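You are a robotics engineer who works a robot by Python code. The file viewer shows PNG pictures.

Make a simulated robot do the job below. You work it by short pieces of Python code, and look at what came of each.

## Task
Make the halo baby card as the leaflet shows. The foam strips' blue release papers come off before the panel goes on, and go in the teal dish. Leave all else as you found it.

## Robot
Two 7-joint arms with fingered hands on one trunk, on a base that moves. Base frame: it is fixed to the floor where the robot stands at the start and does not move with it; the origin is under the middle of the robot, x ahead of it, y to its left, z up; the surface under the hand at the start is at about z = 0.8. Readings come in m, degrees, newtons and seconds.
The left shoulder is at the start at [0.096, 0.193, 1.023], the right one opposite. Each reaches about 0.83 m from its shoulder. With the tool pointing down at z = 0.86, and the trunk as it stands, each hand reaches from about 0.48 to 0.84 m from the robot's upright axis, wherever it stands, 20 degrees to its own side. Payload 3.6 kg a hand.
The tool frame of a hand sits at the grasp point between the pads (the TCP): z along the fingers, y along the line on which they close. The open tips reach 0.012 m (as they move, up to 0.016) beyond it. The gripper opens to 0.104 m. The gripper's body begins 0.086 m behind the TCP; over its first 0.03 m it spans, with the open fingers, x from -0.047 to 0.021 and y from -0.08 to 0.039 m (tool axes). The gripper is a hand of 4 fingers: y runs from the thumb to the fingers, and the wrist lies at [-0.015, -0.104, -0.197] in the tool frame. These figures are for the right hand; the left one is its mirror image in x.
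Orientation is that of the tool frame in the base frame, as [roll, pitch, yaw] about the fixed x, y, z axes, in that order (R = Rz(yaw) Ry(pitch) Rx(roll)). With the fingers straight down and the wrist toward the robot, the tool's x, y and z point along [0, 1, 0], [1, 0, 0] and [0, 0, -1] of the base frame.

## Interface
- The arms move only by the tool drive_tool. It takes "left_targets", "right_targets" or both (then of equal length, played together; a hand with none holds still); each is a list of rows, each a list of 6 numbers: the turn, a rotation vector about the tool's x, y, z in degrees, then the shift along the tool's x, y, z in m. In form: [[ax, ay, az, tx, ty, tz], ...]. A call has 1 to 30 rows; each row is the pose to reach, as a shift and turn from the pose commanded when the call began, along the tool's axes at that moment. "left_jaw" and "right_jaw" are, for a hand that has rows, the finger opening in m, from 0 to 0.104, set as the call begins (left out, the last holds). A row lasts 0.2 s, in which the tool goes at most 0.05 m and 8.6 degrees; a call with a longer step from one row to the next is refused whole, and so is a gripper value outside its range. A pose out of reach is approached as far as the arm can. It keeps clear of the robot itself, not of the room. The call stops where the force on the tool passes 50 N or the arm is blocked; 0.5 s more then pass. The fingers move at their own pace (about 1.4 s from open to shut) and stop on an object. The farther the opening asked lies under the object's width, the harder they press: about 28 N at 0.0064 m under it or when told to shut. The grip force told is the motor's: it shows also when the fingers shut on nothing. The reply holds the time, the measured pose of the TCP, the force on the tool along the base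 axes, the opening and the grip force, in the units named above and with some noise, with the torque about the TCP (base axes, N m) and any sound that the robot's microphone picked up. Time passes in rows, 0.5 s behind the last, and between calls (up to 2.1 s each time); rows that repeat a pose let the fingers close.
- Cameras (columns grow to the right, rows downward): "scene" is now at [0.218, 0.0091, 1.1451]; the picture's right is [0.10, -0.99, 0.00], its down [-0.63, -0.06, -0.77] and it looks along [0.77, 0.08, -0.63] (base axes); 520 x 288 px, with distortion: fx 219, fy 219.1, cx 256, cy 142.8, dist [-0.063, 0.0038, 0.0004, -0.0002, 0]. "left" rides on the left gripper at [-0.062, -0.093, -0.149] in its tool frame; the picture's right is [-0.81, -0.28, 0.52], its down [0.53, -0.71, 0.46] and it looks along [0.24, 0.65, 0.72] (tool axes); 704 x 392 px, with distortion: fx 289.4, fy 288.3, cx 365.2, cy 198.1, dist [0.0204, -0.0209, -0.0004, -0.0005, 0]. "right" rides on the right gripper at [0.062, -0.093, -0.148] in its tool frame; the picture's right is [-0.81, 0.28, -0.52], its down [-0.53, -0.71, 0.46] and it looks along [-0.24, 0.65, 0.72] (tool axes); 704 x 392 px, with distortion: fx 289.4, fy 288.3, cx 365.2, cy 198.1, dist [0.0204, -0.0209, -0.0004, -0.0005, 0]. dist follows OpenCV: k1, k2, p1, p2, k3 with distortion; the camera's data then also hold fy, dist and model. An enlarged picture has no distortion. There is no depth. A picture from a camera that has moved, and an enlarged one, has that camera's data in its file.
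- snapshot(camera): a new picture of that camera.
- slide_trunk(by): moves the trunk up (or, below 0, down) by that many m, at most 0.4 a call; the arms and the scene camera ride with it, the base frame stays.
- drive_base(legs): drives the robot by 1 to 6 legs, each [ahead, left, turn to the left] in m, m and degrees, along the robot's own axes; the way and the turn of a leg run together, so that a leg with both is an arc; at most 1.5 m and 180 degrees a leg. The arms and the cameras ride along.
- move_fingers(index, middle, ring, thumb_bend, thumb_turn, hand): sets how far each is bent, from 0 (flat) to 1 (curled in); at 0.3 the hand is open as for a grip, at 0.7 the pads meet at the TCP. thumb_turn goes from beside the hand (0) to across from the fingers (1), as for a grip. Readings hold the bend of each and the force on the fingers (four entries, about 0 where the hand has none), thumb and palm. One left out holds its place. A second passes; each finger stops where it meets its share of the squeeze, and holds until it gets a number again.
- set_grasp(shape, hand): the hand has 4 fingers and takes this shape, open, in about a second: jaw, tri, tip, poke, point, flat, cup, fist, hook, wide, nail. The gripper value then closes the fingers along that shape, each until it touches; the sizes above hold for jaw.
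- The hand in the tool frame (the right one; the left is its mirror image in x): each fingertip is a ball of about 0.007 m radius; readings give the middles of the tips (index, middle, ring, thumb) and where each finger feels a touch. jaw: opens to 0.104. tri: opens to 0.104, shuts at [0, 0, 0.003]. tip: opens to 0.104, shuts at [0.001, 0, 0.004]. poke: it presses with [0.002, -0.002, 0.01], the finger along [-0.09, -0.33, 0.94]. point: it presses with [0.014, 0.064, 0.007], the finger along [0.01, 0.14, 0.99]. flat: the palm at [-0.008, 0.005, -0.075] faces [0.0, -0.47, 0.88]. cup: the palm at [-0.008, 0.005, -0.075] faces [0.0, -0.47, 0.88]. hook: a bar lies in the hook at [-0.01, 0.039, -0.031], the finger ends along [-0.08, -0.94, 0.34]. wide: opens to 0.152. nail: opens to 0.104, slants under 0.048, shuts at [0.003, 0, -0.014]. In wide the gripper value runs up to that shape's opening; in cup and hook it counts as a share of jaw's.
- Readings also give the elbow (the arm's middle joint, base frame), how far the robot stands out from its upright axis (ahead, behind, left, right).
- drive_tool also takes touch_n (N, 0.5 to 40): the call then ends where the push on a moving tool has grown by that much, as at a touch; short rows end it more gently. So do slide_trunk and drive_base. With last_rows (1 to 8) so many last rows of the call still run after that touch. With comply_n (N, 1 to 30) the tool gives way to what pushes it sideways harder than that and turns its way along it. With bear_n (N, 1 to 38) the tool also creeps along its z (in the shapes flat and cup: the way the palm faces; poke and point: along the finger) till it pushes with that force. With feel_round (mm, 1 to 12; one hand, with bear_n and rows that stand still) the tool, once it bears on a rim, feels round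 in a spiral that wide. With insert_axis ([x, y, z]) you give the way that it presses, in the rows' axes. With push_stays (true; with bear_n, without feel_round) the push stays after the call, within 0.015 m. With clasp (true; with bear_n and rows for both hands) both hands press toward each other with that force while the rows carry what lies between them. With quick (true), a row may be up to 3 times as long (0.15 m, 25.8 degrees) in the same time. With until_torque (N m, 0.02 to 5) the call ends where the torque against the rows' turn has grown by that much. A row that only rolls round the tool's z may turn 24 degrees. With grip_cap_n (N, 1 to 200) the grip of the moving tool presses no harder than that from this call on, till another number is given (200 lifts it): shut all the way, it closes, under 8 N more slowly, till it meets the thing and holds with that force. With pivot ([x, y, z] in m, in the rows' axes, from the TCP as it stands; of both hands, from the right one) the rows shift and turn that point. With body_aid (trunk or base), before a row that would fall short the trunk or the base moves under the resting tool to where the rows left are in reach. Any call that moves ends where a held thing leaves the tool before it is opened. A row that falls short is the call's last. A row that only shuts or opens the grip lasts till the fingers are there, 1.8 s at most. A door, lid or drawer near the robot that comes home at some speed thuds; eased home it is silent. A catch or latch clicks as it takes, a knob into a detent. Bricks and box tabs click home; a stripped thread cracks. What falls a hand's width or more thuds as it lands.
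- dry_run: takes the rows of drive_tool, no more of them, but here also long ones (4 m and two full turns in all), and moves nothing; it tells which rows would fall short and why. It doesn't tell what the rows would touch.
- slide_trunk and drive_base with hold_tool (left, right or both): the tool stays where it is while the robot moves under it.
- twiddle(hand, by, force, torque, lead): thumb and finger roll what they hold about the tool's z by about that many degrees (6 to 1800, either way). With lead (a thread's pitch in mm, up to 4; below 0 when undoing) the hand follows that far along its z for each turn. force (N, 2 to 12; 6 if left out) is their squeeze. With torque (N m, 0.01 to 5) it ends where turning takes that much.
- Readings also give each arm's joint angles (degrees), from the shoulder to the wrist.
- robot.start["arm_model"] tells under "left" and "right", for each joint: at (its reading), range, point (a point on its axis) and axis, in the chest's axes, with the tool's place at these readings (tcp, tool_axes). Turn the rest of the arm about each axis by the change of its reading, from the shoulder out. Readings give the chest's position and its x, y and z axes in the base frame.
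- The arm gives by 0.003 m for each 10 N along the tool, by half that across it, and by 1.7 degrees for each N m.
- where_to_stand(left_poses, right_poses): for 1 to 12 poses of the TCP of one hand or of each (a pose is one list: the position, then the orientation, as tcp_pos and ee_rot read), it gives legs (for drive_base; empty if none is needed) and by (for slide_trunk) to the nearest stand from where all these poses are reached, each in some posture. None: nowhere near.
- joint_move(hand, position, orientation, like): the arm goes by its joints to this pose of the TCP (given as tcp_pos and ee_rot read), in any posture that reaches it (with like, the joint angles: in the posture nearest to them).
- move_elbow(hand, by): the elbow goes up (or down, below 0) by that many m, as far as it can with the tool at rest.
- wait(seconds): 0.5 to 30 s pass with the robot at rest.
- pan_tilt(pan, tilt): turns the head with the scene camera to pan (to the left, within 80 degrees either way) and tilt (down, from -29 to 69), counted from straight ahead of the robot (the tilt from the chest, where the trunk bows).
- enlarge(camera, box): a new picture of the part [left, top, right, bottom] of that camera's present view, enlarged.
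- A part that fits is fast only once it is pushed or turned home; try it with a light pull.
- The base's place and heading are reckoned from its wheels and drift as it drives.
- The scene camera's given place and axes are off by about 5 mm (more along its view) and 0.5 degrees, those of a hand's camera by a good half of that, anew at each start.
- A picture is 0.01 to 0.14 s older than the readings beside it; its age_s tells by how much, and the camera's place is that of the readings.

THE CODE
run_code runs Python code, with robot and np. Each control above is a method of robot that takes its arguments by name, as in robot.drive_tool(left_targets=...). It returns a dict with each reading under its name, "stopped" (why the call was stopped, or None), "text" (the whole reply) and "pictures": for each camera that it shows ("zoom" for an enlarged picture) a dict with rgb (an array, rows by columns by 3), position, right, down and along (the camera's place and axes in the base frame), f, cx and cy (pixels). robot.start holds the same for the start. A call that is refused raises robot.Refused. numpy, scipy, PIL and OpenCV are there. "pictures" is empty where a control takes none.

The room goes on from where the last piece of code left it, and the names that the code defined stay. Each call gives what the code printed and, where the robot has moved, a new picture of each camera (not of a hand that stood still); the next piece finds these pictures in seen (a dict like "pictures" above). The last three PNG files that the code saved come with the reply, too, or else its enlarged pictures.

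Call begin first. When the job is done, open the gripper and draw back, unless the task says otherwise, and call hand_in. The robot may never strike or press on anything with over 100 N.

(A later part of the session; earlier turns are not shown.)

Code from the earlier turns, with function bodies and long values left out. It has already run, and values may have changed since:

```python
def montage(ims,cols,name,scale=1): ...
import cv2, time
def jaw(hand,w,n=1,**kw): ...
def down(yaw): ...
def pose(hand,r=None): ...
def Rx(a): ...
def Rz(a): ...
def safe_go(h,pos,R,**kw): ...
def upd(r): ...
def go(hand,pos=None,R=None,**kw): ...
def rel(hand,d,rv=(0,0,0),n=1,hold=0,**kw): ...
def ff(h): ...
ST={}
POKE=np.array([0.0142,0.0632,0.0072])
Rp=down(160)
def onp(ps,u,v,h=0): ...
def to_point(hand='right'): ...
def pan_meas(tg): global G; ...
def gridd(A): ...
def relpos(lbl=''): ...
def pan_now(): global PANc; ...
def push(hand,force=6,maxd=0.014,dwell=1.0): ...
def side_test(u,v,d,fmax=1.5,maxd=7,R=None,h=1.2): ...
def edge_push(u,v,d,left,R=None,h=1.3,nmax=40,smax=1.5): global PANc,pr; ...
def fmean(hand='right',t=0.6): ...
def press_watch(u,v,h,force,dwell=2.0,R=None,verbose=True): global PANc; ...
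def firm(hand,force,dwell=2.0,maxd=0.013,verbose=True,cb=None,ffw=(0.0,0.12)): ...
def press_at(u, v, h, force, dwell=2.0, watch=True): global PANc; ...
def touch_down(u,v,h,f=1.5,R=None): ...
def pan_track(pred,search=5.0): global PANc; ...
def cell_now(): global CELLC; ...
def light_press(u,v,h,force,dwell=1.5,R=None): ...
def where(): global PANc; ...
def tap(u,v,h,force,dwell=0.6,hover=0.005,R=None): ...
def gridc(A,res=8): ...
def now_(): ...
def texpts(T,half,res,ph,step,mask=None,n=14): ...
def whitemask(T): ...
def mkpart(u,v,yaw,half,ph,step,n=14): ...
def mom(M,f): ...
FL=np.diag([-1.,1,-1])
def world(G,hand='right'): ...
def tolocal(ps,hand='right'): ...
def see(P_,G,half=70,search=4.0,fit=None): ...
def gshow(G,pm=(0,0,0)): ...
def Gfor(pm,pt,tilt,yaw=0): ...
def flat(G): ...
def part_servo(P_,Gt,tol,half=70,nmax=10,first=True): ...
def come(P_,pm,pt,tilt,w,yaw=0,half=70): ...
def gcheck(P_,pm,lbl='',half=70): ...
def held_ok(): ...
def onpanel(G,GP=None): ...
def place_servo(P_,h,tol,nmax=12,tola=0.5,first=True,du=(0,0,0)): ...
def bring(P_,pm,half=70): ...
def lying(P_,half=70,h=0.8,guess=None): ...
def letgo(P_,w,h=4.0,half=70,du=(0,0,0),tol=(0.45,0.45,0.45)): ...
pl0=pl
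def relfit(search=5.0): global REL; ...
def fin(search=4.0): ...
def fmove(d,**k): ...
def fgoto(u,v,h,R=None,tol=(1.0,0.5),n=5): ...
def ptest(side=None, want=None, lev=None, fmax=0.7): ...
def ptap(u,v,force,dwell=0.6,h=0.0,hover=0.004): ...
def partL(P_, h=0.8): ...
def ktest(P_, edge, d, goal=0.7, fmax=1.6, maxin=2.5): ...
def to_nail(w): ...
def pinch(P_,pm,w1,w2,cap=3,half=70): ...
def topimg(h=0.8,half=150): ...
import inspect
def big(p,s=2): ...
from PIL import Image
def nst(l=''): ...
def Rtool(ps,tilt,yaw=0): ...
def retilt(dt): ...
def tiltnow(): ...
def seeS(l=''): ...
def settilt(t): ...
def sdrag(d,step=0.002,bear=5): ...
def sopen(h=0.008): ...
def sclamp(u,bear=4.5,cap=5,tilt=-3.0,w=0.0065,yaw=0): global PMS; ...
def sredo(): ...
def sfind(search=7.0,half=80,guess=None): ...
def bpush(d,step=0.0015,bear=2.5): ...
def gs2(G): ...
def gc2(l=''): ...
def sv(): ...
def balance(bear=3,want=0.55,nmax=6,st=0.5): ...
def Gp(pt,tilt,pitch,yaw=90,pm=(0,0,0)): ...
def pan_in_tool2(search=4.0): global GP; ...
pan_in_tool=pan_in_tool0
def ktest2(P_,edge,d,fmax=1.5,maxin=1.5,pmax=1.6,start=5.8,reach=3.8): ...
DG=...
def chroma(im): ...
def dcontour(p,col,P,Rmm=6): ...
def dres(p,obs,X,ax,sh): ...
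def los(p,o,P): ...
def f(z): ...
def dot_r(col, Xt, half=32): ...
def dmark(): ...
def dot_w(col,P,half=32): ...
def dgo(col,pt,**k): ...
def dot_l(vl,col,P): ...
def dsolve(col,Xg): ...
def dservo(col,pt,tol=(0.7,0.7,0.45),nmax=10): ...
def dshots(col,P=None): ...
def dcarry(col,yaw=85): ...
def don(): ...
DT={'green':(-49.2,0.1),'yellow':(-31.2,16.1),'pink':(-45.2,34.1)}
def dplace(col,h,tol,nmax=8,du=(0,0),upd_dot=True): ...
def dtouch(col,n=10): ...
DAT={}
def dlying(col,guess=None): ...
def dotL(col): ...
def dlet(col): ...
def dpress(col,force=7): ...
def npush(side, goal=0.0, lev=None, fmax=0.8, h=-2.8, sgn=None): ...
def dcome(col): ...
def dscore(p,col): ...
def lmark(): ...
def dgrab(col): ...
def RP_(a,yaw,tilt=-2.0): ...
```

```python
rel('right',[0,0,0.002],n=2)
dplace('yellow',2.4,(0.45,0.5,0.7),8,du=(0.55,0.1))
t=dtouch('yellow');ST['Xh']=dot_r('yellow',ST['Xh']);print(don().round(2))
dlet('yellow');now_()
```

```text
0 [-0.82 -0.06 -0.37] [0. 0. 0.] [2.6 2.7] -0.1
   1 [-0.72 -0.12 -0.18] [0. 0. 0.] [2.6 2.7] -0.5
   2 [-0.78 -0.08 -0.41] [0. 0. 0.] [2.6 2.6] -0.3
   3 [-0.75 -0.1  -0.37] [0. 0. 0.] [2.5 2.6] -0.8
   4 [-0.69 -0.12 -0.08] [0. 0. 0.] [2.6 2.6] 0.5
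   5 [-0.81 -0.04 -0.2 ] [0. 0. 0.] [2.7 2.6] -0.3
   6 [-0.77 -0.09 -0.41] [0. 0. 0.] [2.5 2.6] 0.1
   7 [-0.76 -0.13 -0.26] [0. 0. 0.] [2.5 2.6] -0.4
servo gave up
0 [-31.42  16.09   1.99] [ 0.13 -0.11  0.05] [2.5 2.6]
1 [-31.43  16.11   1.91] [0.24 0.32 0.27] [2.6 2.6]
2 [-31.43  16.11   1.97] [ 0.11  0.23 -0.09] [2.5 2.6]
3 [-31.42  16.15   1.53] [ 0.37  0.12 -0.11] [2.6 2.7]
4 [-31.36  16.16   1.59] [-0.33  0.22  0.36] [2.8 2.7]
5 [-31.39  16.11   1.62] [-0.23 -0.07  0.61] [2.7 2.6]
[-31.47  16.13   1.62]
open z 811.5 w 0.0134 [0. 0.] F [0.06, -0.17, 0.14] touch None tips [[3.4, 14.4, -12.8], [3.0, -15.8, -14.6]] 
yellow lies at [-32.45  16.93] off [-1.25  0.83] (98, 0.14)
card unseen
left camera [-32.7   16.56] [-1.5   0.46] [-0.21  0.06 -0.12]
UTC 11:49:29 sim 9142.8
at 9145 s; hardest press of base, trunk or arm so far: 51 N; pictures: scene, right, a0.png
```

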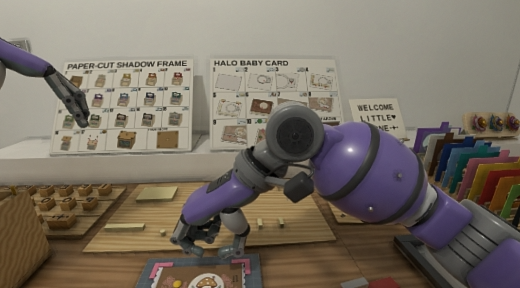

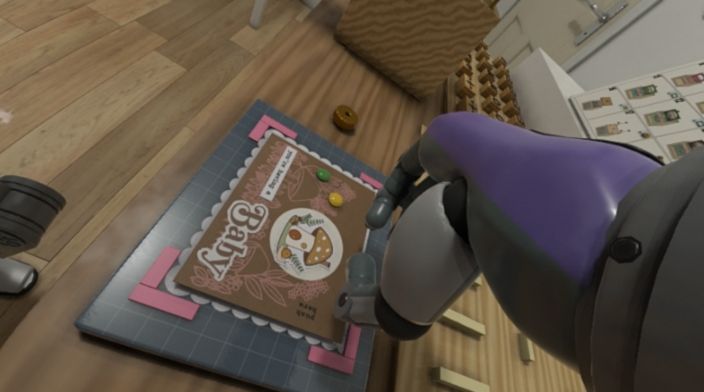

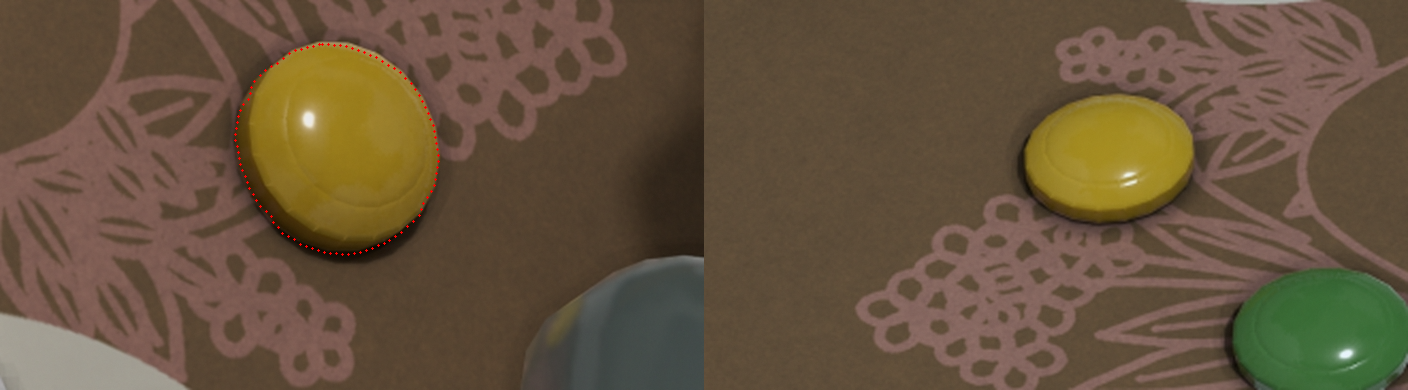

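```python
def dnudge(col,nmax=16):
    r=DAT[col].copy();e=np.array(DT[col])-r;d=e/np.linalg.norm(e);nrm=np.array([-d[1],d[0]])
    yaw=np.degrees(np.arctan2(-d[1],-d[0]))-90;yaw=(yaw+180)%360-180;print('yaw',yaw)
    a=ST['panw'];R_=RP_(a,yaw,-0.8);ST['Xh']=np.array([0.0035,-0.001,-0.005]);p=r+d*1.5
    safe_go('right',onp(a,*p,12)-R_@ST['Xh'],R_);pan_in_tool(6)
    for h in (6,2.6,2.2): fmove(np.r_[p,h]-don(),n=3,touch_n=1.5);pan_in_tool()
    for i in range(nmax):
        t=don();r=dlying(col,guess=tuple(DAT[col]));f=ff('right')[[0,4]];left=(np.array(DT[col])-r)@d;print('   ',t.round(1),f,round(left,2))
        if left<0.4: break
        dz=0.5 if f.max()>0.3 else np.clip((2.1-t[2])*0.6,-0.5,0.5)
        fmove(np.r_[d*(0.8 if (t[:2]-r)@d<3 else 0.5)+nrm*((p-t[:2])@nrm)*0.4,dz],n=1,hold=1);pan_in_tool()
    fmove(np.r_[-d*2.5,0.5],n=2);rel('right',[0,0,0.015],n=3);dlying(col,guess=tuple(DAT[col]))
dnudge('yellow');now_()
```

```text
yaw 56.28779854192433
yellow lies at [-32.44  16.73] off [-1.24  0.63] (81, 0.1)
    [-31.7  16.1   1.2] [0. 0.] 1.38
yellow lies at [-32.4   16.75] off [-1.2   0.65] (89, 0.13)
    [-30.7  15.1   2.2] [0. 0.] 1.36
yellow lies at [-32.46  16.76] off [-1.26  0.66] (97, 0.1)
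    [-29.8  15.    3.2] [0. 0.] 1.41
yellow lies at [-32.32  16.78] off [-1.12  0.68] (92, 0.11)
    [-28.8  14.9   2.2] [0.1 0.1] 1.31
yellow lies at [-32.36  16.76] off [-1.16  0.66] (102, 0.09)
    [-28.8  14.9   2.2] [0.1 0.1] 1.33
yellow lies at [-32.37  16.77] off [-1.17  0.67] (103, 0.1)
    [-28.8  14.9   2.1] [0. 0.] 1.34
yellow lies at [-32.35  16.81] off [-1.15  0.71] (96, 0.14)
    [-27.9  13.8   2.2] [0. 0.] 1.35
yellow lies at [-32.34  16.75] off [-1.14  0.65] (92, 0.13)
    [-27.9  13.8   2.1] [0. 0.] 1.31
yellow lies at [-32.32  16.74] off [-1.12  0.64] (97, 0.15)
    [-27.9  13.8   2.1] [0.1 0. ] 1.29
yellow lies at [-32.29  16.78] off [-1.09  0.68] (91, 0.14)
    [-26.9  13.6   2.2] [0. 0.] 1.28
yellow lies at [-32.36  16.76] off [-1.16  0.66] (94, 0.15)
    [-26.9  12.7   2.2] [0.1 0. ] 1.33
yellow lies at [-32.31  16.74] off [-1.11  0.64] (91, 0.17)
    [-26.   12.7   2.2] [0.  0.1] 1.28
yellow lies at [-32.35  16.74] off [-1.15  0.64] (95, 0.11)
    [-26.1  12.6   1.2] [0.  0.1] 1.31
yellow lies at [-32.33  16.76] off [-1.13  0.66] (100, 0.14)
    [-26.   12.7   2.2] [0. 0.] 1.31
yellow lies at [-32.3   16.74] off [-1.1   0.64] (89, 0.14)
    [-26.   12.7   2.2] [0.  0.1] 1.27
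yellow lies at [-32.29  16.78] off [-1.09  0.68] (87, 0.13)
    [-25.8  12.9   2.2] [0.  0.1] 1.28
yellow lies at [-32.45  17.  ] off [-1.25  0.9 ] (78, 0.09)
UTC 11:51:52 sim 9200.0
at 9202 s; hardest press of base, trunk or arm so far: 51 N; pictures: scene, right, 19948_zoom.png, 19951_zoom.png, 19952_zoom.png
```

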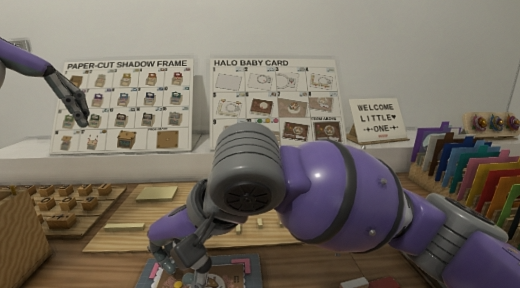

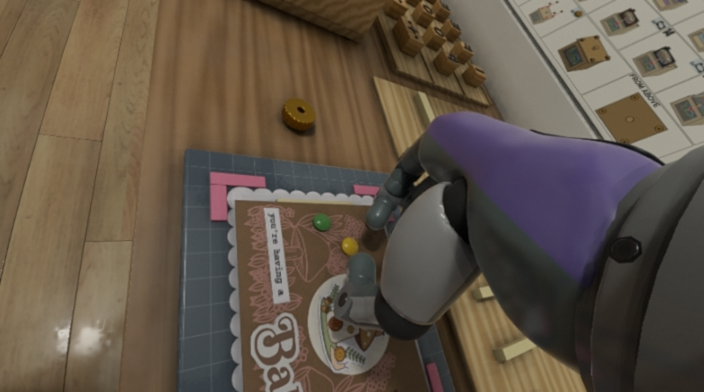

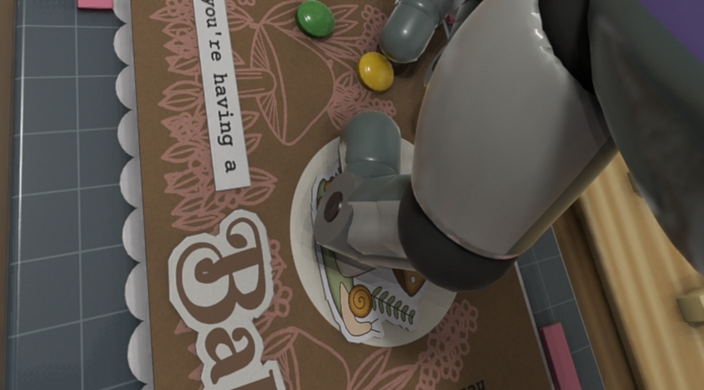

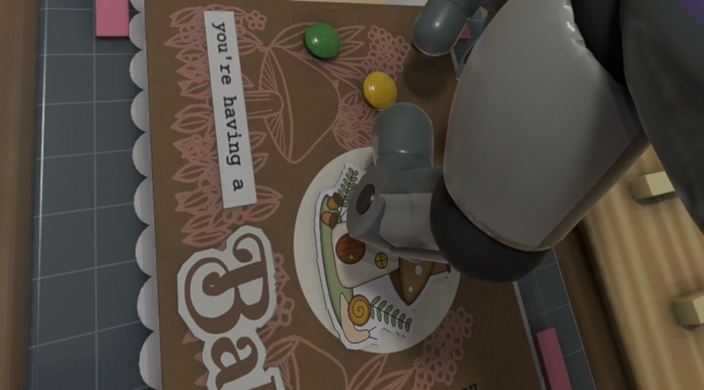

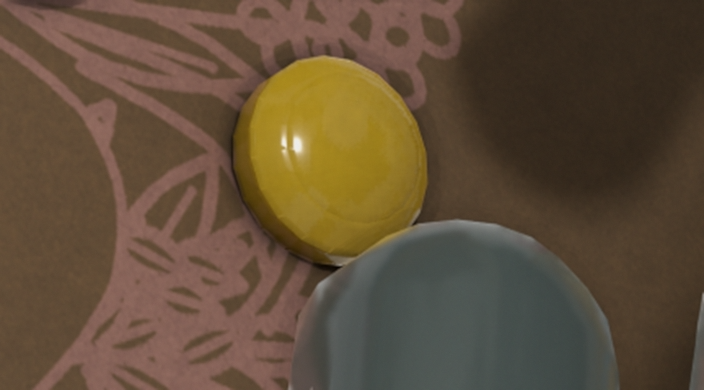

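```python
src=inspect.getsource(dnudge).replace("def dnudge(col,nmax=16)","def dnudge(col,nmax=16,start=1.5)").replace("p=r+d*1.5","p=r+d*start").replace("print('   ',t.round(1),f,round(left,2))","relfit();print('   ',t.round(1),f,round(left,2),REL.round(2))").replace("if left<0.4: break","if left<0.4 or (REL-r0)[:2]@d>0.8: break").replace("    for i in range(nmax)","    r0=relfit().copy()\n    for i in range(nmax)")
exec(src)
print(relfit().round(2));DAT['yellow']=np.array([-32.4,16.7])
dnudge('yellow',10,5.5);now_()
```

```text
card unseen
[-0.21  0.06 -0.12]
yaw 63.43494882292208
card unseen
yellow lies at [-32.36  16.75] off [-1.16  0.65] (104, 0.09)
card unseen
    [-27.7  14.    2.6] [0.1 0. ] 1.33 [-0.21  0.06 -0.12]
yellow lies at [-32.44  16.77] off [-1.24  0.67] (104, 0.09)
card unseen
    [-27.8  13.    2.6] [0. 0.] 1.4 [-0.21  0.06 -0.12]
yellow lies at [-32.36  16.78] off [-1.16  0.68] (97, 0.15)
card unseen
    [-26.6  14.    2.6] [0.  0.1] 1.34 [-0.21  0.06 -0.12]
yellow lies at [-32.41  16.77] off [-1.21  0.67] (94, 0.1)
card unseen
    [-26.7  13.9   2.6] [0.1 0. ] 1.38 [-0.21  0.06 -0.12]
yellow lies at [-32.32  16.78] off [-1.12  0.68] (94, 0.11)
card unseen
    [-26.7  13.9   1.5] [0.2 0. ] 1.31 [-0.21  0.06 -0.12]
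yellow lies at [-32.3   16.74] off [-1.1   0.64] (96, 0.12)
card unseen
    [-25.7  13.9   1.5] [0.1 0. ] 1.27 [-0.21  0.06 -0.12]
yellow lies at [-32.3   16.71] off [-1.1   0.61] (83, 0.11)
card unseen
    [-25.7  13.9   1.6] [0.1 0.1] 1.26 [-0.21  0.06 -0.12]
yellow lies at [-32.36  16.71] off [-1.16  0.61] (95, 0.15)
card unseen
    [-25.9  13.    1.7] [0.  0.1] 1.31 [-0.21  0.06 -0.12]
yellow lies at [-32.39  16.81] off [-1.19  0.71] (94, 0.12)
card unseen
    [-25.8  13.1   1.8] [0. 0.] 1.38 [-0.21  0.06 -0.12]
yellow lies at [-32.34  16.71] off [-1.14  0.61] (94, 0.15)
card unseen
    [-25.9  13.2   2.6] [0.  0.1] 1.29 [-0.21  0.06 -0.12]
yellow lies at [-32.52  16.99] off [-1.32  0.89] (91, 0.1)
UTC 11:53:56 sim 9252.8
at 9254 s; hardest press of base, trunk or arm so far: 51 N; pictures: scene, right, 20014_zoom.png, 20017_zoom.png, 20018_zoom.png
```

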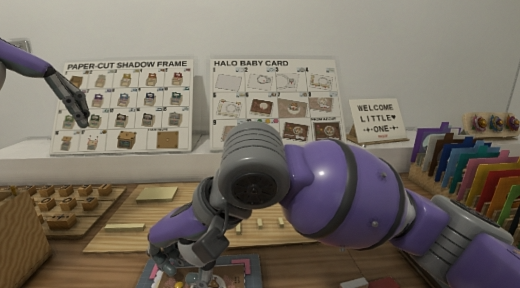

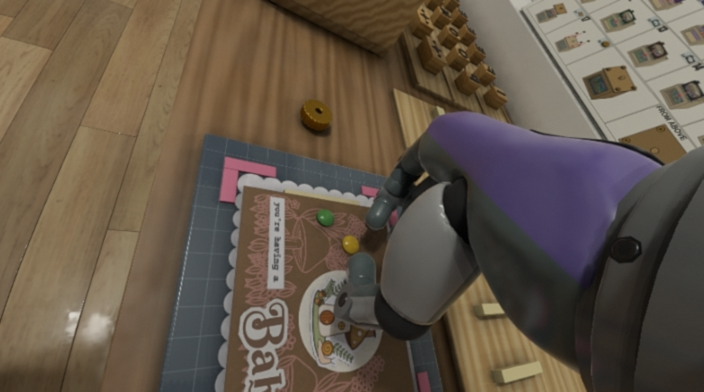

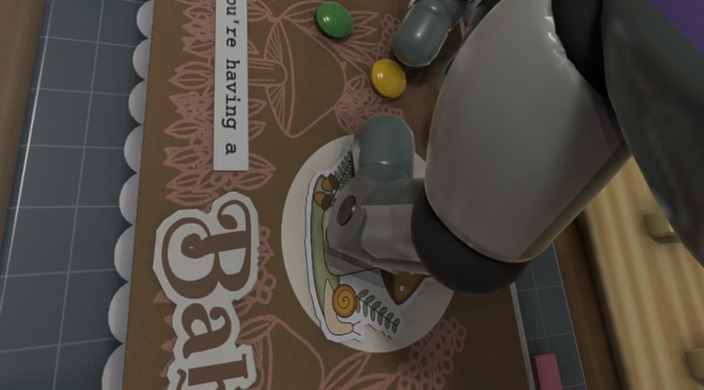

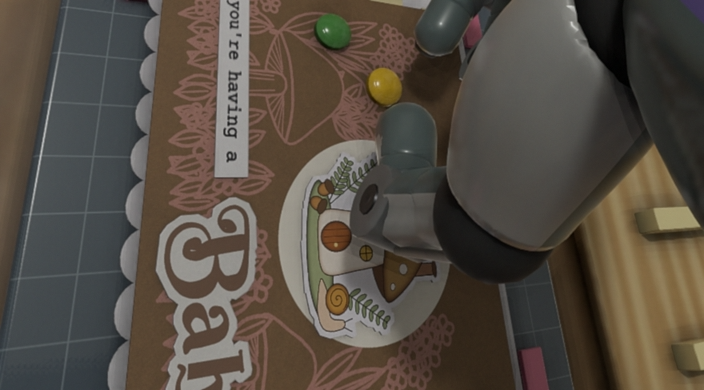

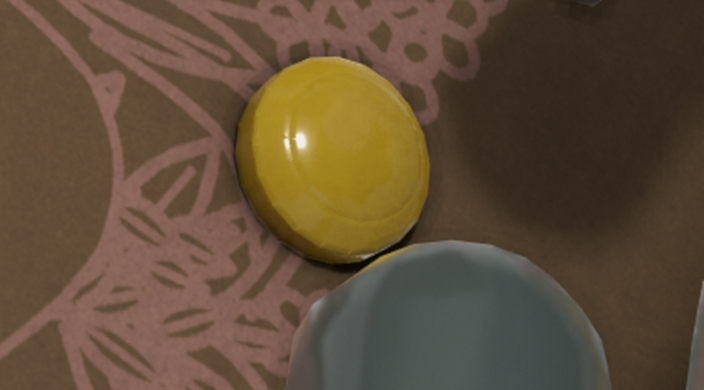

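```python
safe_go('right',[0.42,-0.10,0.875],down(140))
print(relfit().round(2),dotL('yellow').round(2),dotL('green').round(2))
Image.fromarray(topimg()).save('a0.png')
```

```text
card unseen
card unseen
card unseen
[-0.21  0.06 -0.12] [-32.63  16.64] [-49.27   0.1 ]
at 9264 s; hardest press of base, trunk or arm so far: 51 N; pictures: scene, right, a0.png
```

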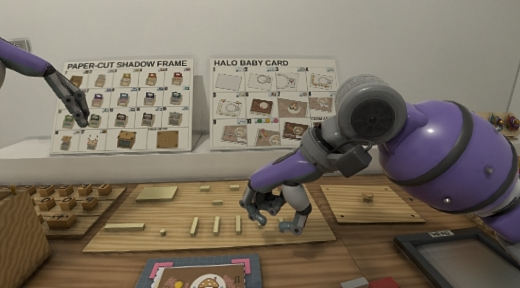

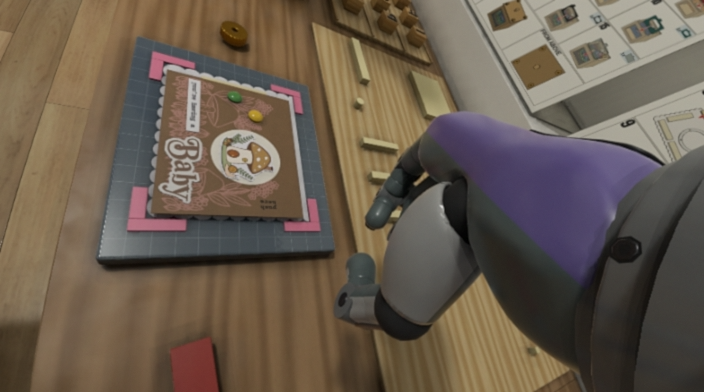

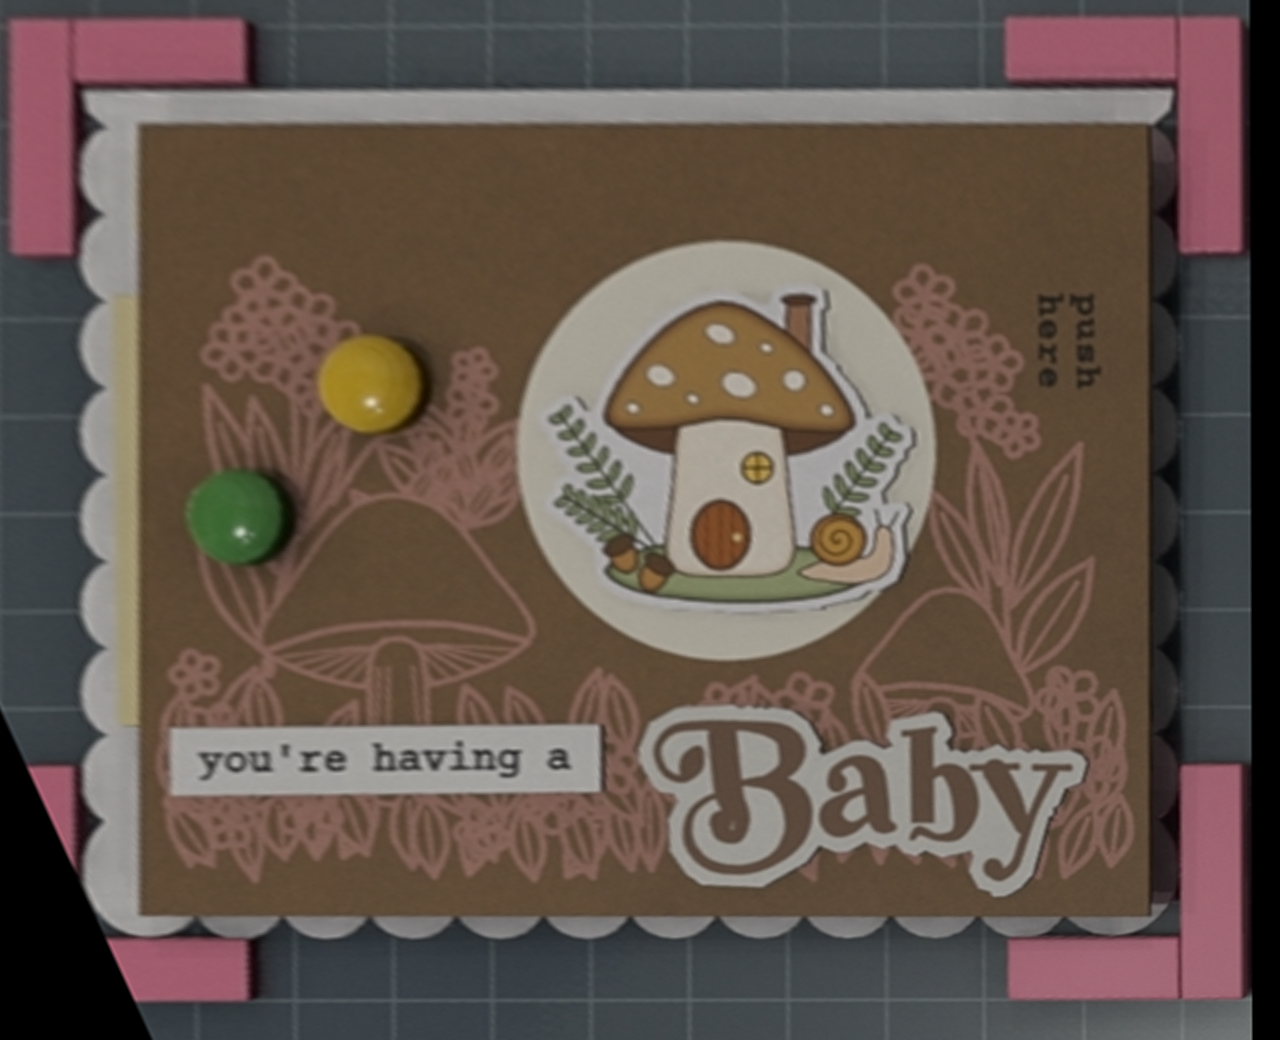

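```python
import dis
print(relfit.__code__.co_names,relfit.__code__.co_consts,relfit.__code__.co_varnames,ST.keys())
ins=[(i.opname,i.argrepr) for i in dis.get_instructions(relfit)]
print(' '.join(a or o for o,a in ins if o not in('PUSH_NULL','RESUME','CACHE')))
print(pose('left'),pl0['tcp'])
Image.fromarray(np.asarray(ST['vl']['rgb'])).save('a0.png')
```

```text
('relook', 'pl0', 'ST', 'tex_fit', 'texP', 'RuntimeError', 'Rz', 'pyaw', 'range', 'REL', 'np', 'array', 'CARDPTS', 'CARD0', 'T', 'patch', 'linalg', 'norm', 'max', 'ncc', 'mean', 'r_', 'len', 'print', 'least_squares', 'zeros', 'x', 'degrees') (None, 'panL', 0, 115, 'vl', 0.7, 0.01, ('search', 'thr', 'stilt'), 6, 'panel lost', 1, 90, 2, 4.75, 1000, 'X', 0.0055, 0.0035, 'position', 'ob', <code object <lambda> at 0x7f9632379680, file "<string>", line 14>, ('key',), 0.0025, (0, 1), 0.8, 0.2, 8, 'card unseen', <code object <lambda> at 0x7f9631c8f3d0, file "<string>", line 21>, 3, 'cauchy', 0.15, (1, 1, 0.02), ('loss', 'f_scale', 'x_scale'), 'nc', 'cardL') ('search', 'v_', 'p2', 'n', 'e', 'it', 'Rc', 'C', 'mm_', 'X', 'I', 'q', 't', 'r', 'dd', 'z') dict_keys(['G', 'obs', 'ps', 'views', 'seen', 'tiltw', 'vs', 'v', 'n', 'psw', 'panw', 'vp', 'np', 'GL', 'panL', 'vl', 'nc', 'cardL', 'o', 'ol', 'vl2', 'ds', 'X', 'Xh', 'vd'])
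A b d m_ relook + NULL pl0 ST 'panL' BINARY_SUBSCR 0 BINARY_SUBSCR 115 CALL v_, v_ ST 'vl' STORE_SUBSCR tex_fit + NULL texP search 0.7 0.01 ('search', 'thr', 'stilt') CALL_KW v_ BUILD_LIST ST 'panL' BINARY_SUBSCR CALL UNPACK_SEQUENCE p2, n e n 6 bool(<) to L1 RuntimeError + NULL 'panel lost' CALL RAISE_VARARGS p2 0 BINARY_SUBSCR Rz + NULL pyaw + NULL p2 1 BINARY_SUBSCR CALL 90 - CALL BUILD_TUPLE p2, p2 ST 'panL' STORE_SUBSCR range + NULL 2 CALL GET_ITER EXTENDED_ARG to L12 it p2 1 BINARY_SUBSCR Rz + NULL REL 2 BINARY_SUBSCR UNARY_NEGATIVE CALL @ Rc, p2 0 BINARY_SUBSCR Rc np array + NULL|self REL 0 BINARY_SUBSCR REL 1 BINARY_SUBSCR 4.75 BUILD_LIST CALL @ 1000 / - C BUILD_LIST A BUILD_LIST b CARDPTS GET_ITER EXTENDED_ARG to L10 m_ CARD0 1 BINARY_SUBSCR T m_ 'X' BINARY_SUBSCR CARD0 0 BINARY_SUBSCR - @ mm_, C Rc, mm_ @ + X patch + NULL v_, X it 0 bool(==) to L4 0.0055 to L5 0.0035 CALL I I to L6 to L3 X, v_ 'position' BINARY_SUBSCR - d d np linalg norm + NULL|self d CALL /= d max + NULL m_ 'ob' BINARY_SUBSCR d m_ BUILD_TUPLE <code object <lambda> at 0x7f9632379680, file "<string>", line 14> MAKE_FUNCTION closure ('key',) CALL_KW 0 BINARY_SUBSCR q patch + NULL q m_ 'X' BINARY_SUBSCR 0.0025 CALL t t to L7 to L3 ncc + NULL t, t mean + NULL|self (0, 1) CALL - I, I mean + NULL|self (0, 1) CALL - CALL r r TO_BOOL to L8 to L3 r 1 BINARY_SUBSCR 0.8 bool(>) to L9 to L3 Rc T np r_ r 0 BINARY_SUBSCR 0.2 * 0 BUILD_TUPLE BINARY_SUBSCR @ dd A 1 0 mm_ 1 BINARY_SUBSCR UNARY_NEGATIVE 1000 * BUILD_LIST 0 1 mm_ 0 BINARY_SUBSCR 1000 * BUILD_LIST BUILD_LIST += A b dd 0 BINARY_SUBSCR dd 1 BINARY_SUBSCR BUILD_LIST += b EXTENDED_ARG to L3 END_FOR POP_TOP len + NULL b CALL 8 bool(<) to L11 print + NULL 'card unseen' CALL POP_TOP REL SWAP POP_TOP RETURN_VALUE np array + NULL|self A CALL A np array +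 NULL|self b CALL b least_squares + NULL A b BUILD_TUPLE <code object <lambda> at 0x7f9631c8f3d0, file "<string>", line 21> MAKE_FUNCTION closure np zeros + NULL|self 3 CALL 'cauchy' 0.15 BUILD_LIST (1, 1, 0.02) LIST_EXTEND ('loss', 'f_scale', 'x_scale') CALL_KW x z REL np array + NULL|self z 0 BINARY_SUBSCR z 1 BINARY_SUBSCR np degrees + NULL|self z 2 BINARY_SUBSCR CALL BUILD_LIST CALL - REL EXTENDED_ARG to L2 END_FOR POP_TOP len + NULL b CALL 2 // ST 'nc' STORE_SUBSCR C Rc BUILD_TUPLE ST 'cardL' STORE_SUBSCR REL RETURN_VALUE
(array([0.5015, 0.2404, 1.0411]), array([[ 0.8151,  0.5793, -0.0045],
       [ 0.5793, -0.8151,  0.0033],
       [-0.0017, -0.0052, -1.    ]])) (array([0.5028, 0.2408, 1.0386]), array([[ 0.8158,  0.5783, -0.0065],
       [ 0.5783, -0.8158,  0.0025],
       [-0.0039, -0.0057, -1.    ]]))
at 9264 s; hardest press of base, trunk or arm so far: 51 N; pictures: a0.png
```

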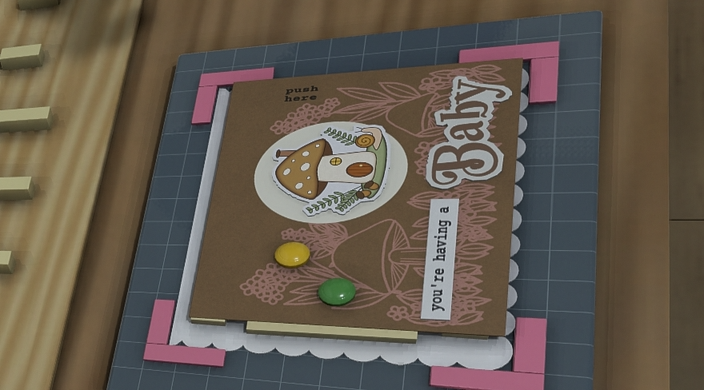

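```python
REL=np.array([5.7,-2.7,0.2]);print(relfit().round(2),ST['nc'])
to_point();print(fin(7.0))
npush(0);npush(1);now_()
```

```text
[ 5.65 -1.74 -0.02] 9
[50.0507 79.6188 54.1431]
push: True force 0.9 finger [68.8 -1.  -3.2] lev -0.1
[ 5.15 -1.6   0.19]
push: False force 0.1 finger [ -2.5 -54.2  -1.1] lev 1.6
[ 5.13 -0.05  0.31]
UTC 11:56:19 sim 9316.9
at 9318 s; hardest press of base, trunk or arm so far: 51 N; pictures: scene, right, 20074_zoom.png, 20076_zoom.png, 20079_zoom.png
```

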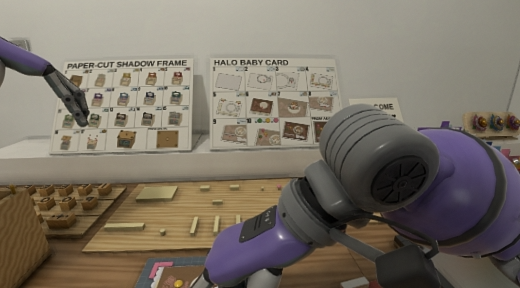

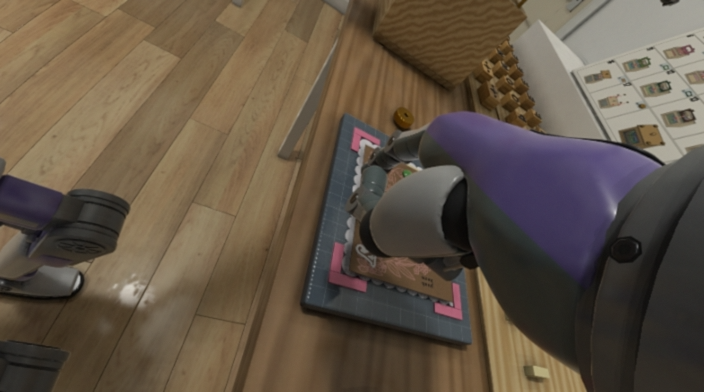

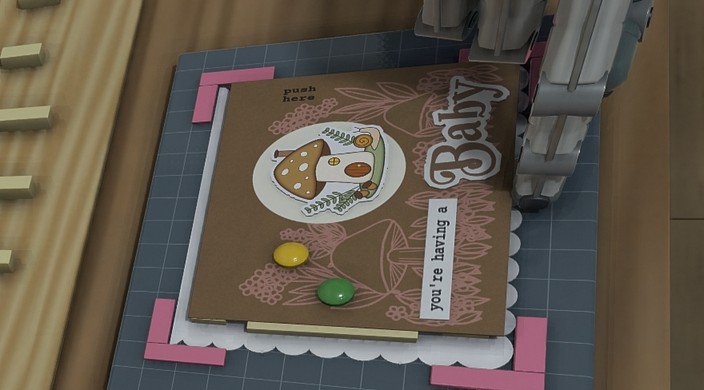

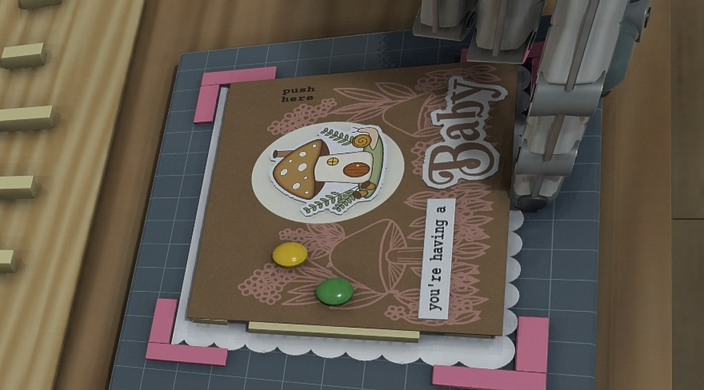

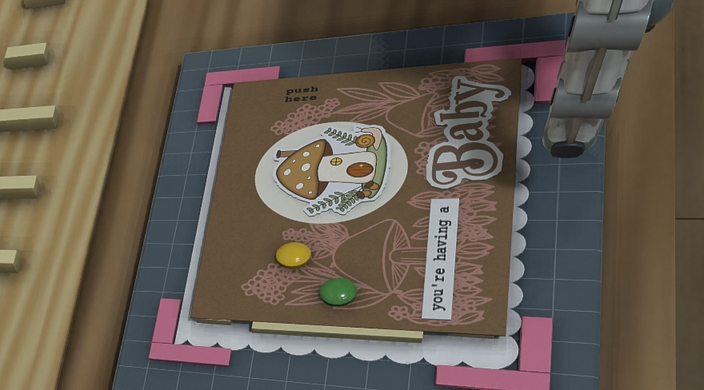

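```python
go('right',onp(ST['panw'],40,-10,35)-Rp@POKE,Rp);print(fin(7.0))
print(ptest(0),REL.round(2));now_()
```

```text
right t=9320.6 pos=[0.3555, -0.0873, 0.859] rot=[179.8, -0.1, 160.2] F=[-0.2, 0.0, -0.3] w=0.0958 gf=0.0 ff=[0.0, 0.1, 0.0, 0.0, 0.0, 0.0]
   err [ 0.0008 -0.0018  0.0024]
[ 42.4871 -10.8539  36.5843]
test: loose force 0.2 moved 5.09 finger [69.3 -3.4 -3. ] None now [-0.03 -0.4  -0.18]
False [-0.03 -0.4  -0.18]
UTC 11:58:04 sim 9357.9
at 9359 s; hardest press of base, trunk or arm so far: 51 N; pictures: scene, right, 20118_zoom.png, 20121_zoom.png, 20122_zoom.png
```

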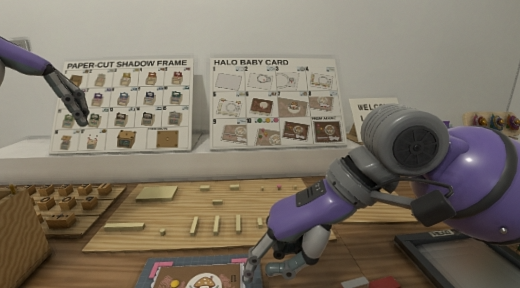

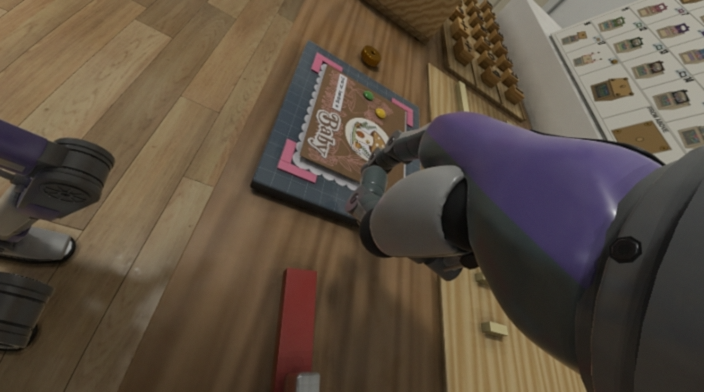

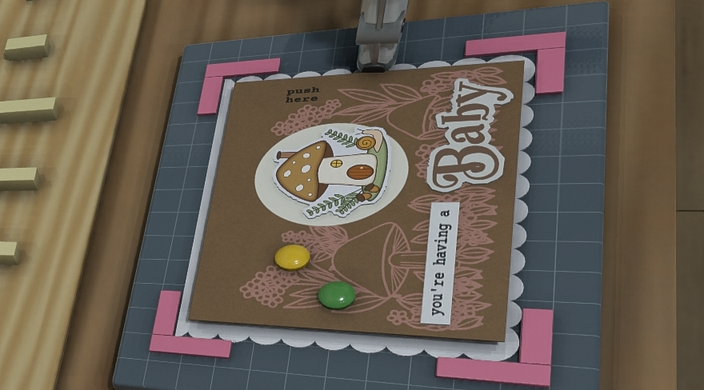

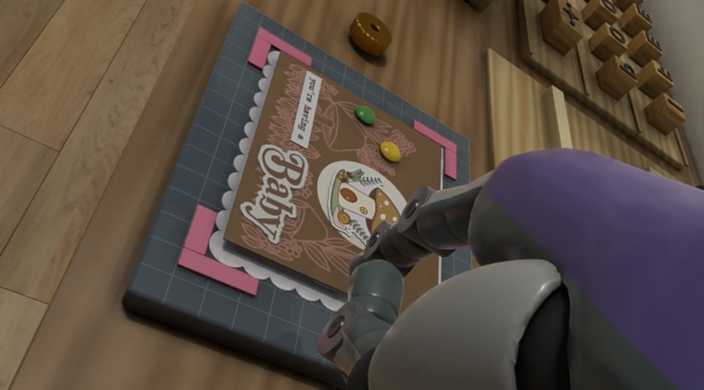

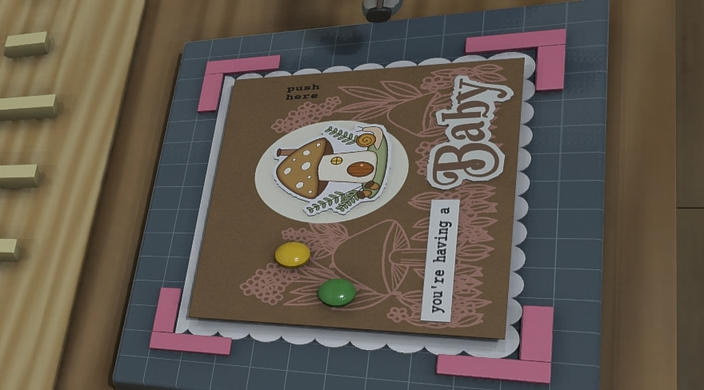

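```python
safe_go('right',[0.42,-0.10,0.875],down(140));to_nail(0.024)
dcome('pink')
dgo('pink',(3,-0.9,-4),step=0.003)
dservo('pink',(3,-0.9,-5.8));nst()
montage([dmark(),lmark()],2,'a1.png')
```

```text
right t=9371.5 pos=[0.6495, -0.2047, 0.867] rot=[177.6, 0.0, 82.5] F=[0.1, 1.0, -0.2] w=0.0206 gf=0.1 ff=[0.0, 0.0, 0.0, 0.1, 0.0, 0.0]
   err [0.001  0.0021 0.0029]
[ 0.6522 -0.1843  0.8141] (104, 0.05)
[ 0.6507 -0.1843  0.8141] (84, 0.07)
[ 0.6515 -0.1836  0.8141] (81, 0.1)
Traceback (most recent call last):
  File "code456", line 2, in <module>
    dcome('pink')
    ~~~~~^^^^^^^^
  File "code445", line 8, in dcome
    c,Rq=pose('right');X=dsolve(col,Rq.T@(DG[col]-c));print((X*1000).round(2),ST['ds']);ST['X']=X
                         ~~~~~~^^^^^^^^^^^^^^^^^^^^^^
RuntimeError: discs lost
at 9377 s; hardest press of base, trunk or arm so far: 51 N; pictures: scene, right, 20135_zoom.png, 20136_zoom.png, 20138_zoom.png
```

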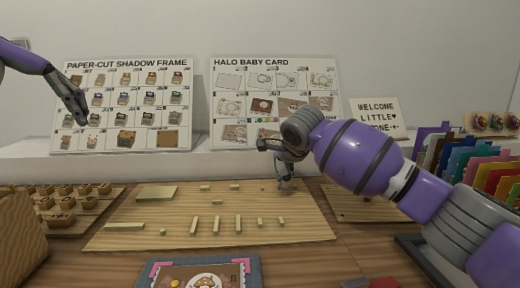

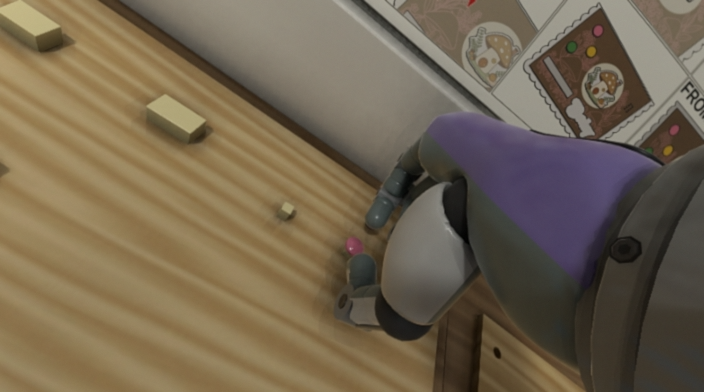

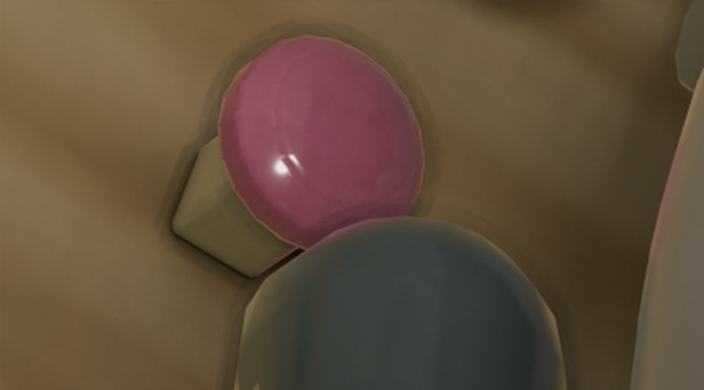

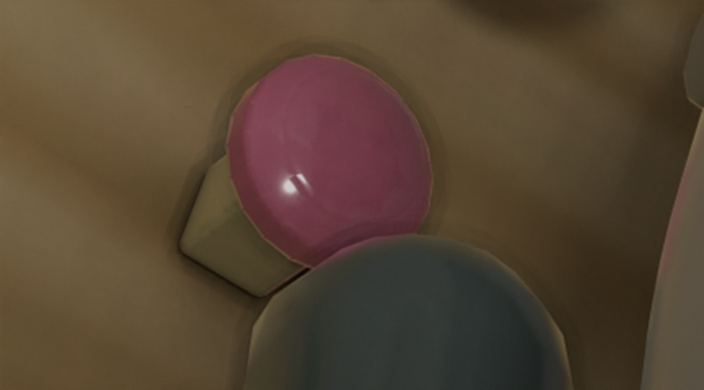

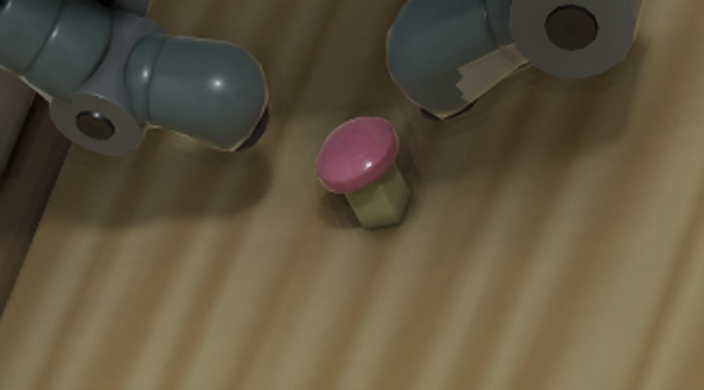

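```python
dgo('pink',(3,-0.9,-4.5),step=0.003);DG['pink']=dot_w('pink',DG['pink']);print(DG['pink'])
try:
    dservo('pink',(3,-0.9,-5.8));nst()
finally: montage([dmark(),lmark()],2,'a0.png')
```

```text
[ 0.6502 -0.1837  0.8141]
   0 [-0.97 -1.43  2.55] [ 0.27 -0.24 -0.1 ] [0.1 0. ] -0.3
   1 [ 0.7   0.67 -0.03] [ 0.27 -0.24 -0.1 ] [0. 0.] 0.3
servo ok after 1 [ 0.7   0.67 -0.03] [ 0.27 -0.24 -0.1 ]
[ 3.7  -1.57 -5.86] [[-0.32, 0.04, 0.92], [-1.23, 1.1, 0.74]] (81, 0.08)
 z 809.1 w 0.0206 [0. 0.] F [1.1, 0.1, 0.3] touch None tips [[3.2, 17.5, -14.0], [1.4, -18.3, -15.2]]
at 9384 s; hardest press of base, trunk or arm so far: 51 N; pictures: scene, right, a0.png
```

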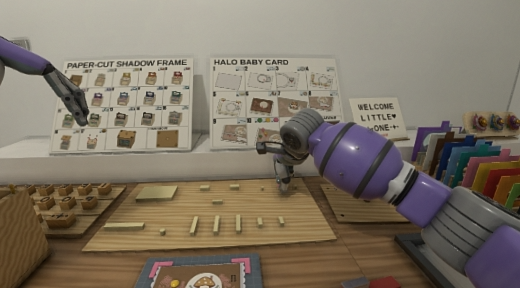

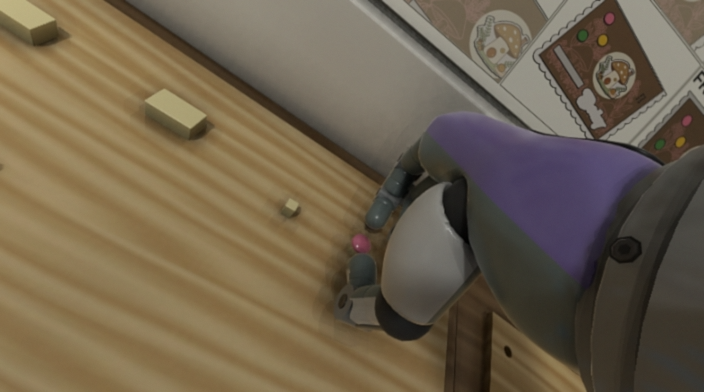

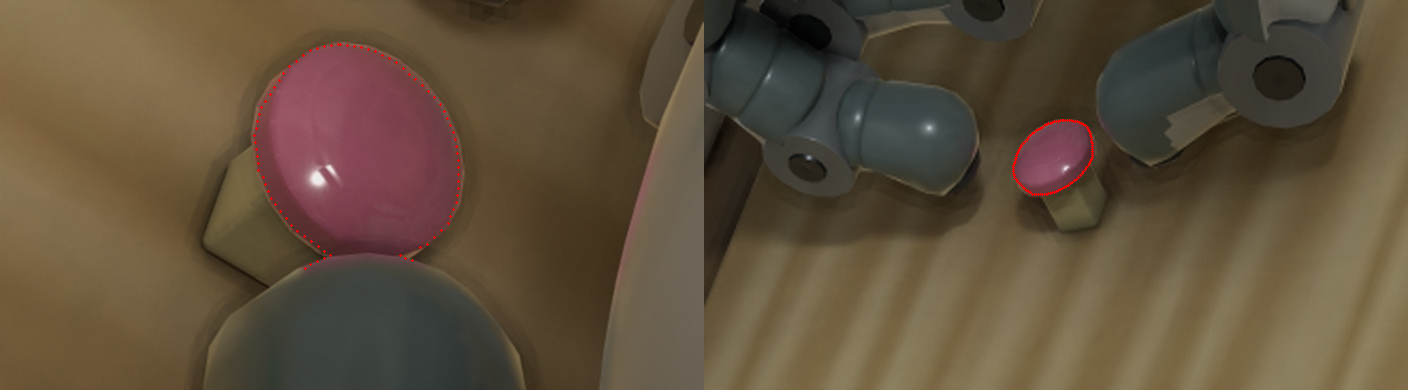

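```python
dservo('pink',(3.1,-0.9,-6.4),tol=(0.8,0.8,0.45));nst()
dgrab('pink')
```

```text
0 [0.5  0.49 0.7 ] [ 0.27 -0.24 -0.1 ] [0. 0.] 0.3
   1 [-0.59  0.22 -0.25] [ 0.27 -0.24 -0.1 ] [0. 0.] 0.6
servo ok after 1 [-0.59  0.22 -0.25] [ 0.27 -0.24 -0.1 ]
[ 2.51 -1.11 -6.67] [[1.33, 0.14, 0.92], [0.41, 0.94, 0.75]] (76, 0.15)
 z 806.7 w 0.0206 [0. 0.] F [-0.1, -0.1, 0.6] touch None tips [[3.2, 17.5, -14.0], [1.4, -18.3, -15.2]] 
near z 806.8 w 0.0152 [0.  0.1] F [-0.13, 0.13, 0.05] touch None tips [[2.6, 15.4, -13.8], [1.9, -14.8, -15.1]] 
shut z 808.3 w 0.0072 [3.6 1.5] F [1.16, -0.22, 1.26] touch [[3.3, 5.2, -9.0], [3.3, -7.3, -10.0]] tips [[2.8, 10.1, -15.0], [2.9, -12.2, -16.6]] 
up z 808.3 w 0.0074 [3.1 1.3] F [1.6, 0.1, 1.6] touch [[4.2, 5.2, -9.3], [3.9, -7.1, -9.5]] tips [[2.8, 10.1, -15.0], [2.9, -12.2, -16.6]] 
up z 809.7 w 0.0068 [2.3 0.8] F [2.1, 0.2, 0.0] touch [[5.1, 4.7, -7.6], [3.8, -6.3, -7.7]] tips [[3.2, 9.8, -13.7], [2.9, -12.2, -16.6]] 
up z 810.2 w 0.0063 [2.1 2.1] F [-0.8, 0.2, -0.1] touch [[6.4, 5.5, -6.7], [5.6, -7.7, -7.7]] tips [[3.2, 9.8, -13.7], [2.9, -12.2, -16.6]] 
[ 5.49 -1.79 -5.  ] (55, 0.14)
[ 5.47 -1.8  -5.  ] (55, 0.13)
[ 5.48 -1.8  -5.  ] (55, 0.13)
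wait z 810.1 w 0.0063 [2.1 2.1] F [-0.13, 0.05, -0.01] touch [[5.5, 5.0, -6.5], [5.8, -6.6, -7.7]] tips [[3.2, 9.8, -13.7], [2.9, -12.2, -16.6]]
at 9407 s; hardest press of base, trunk or arm so far: 51 N; pictures: scene, right, a0.png
```

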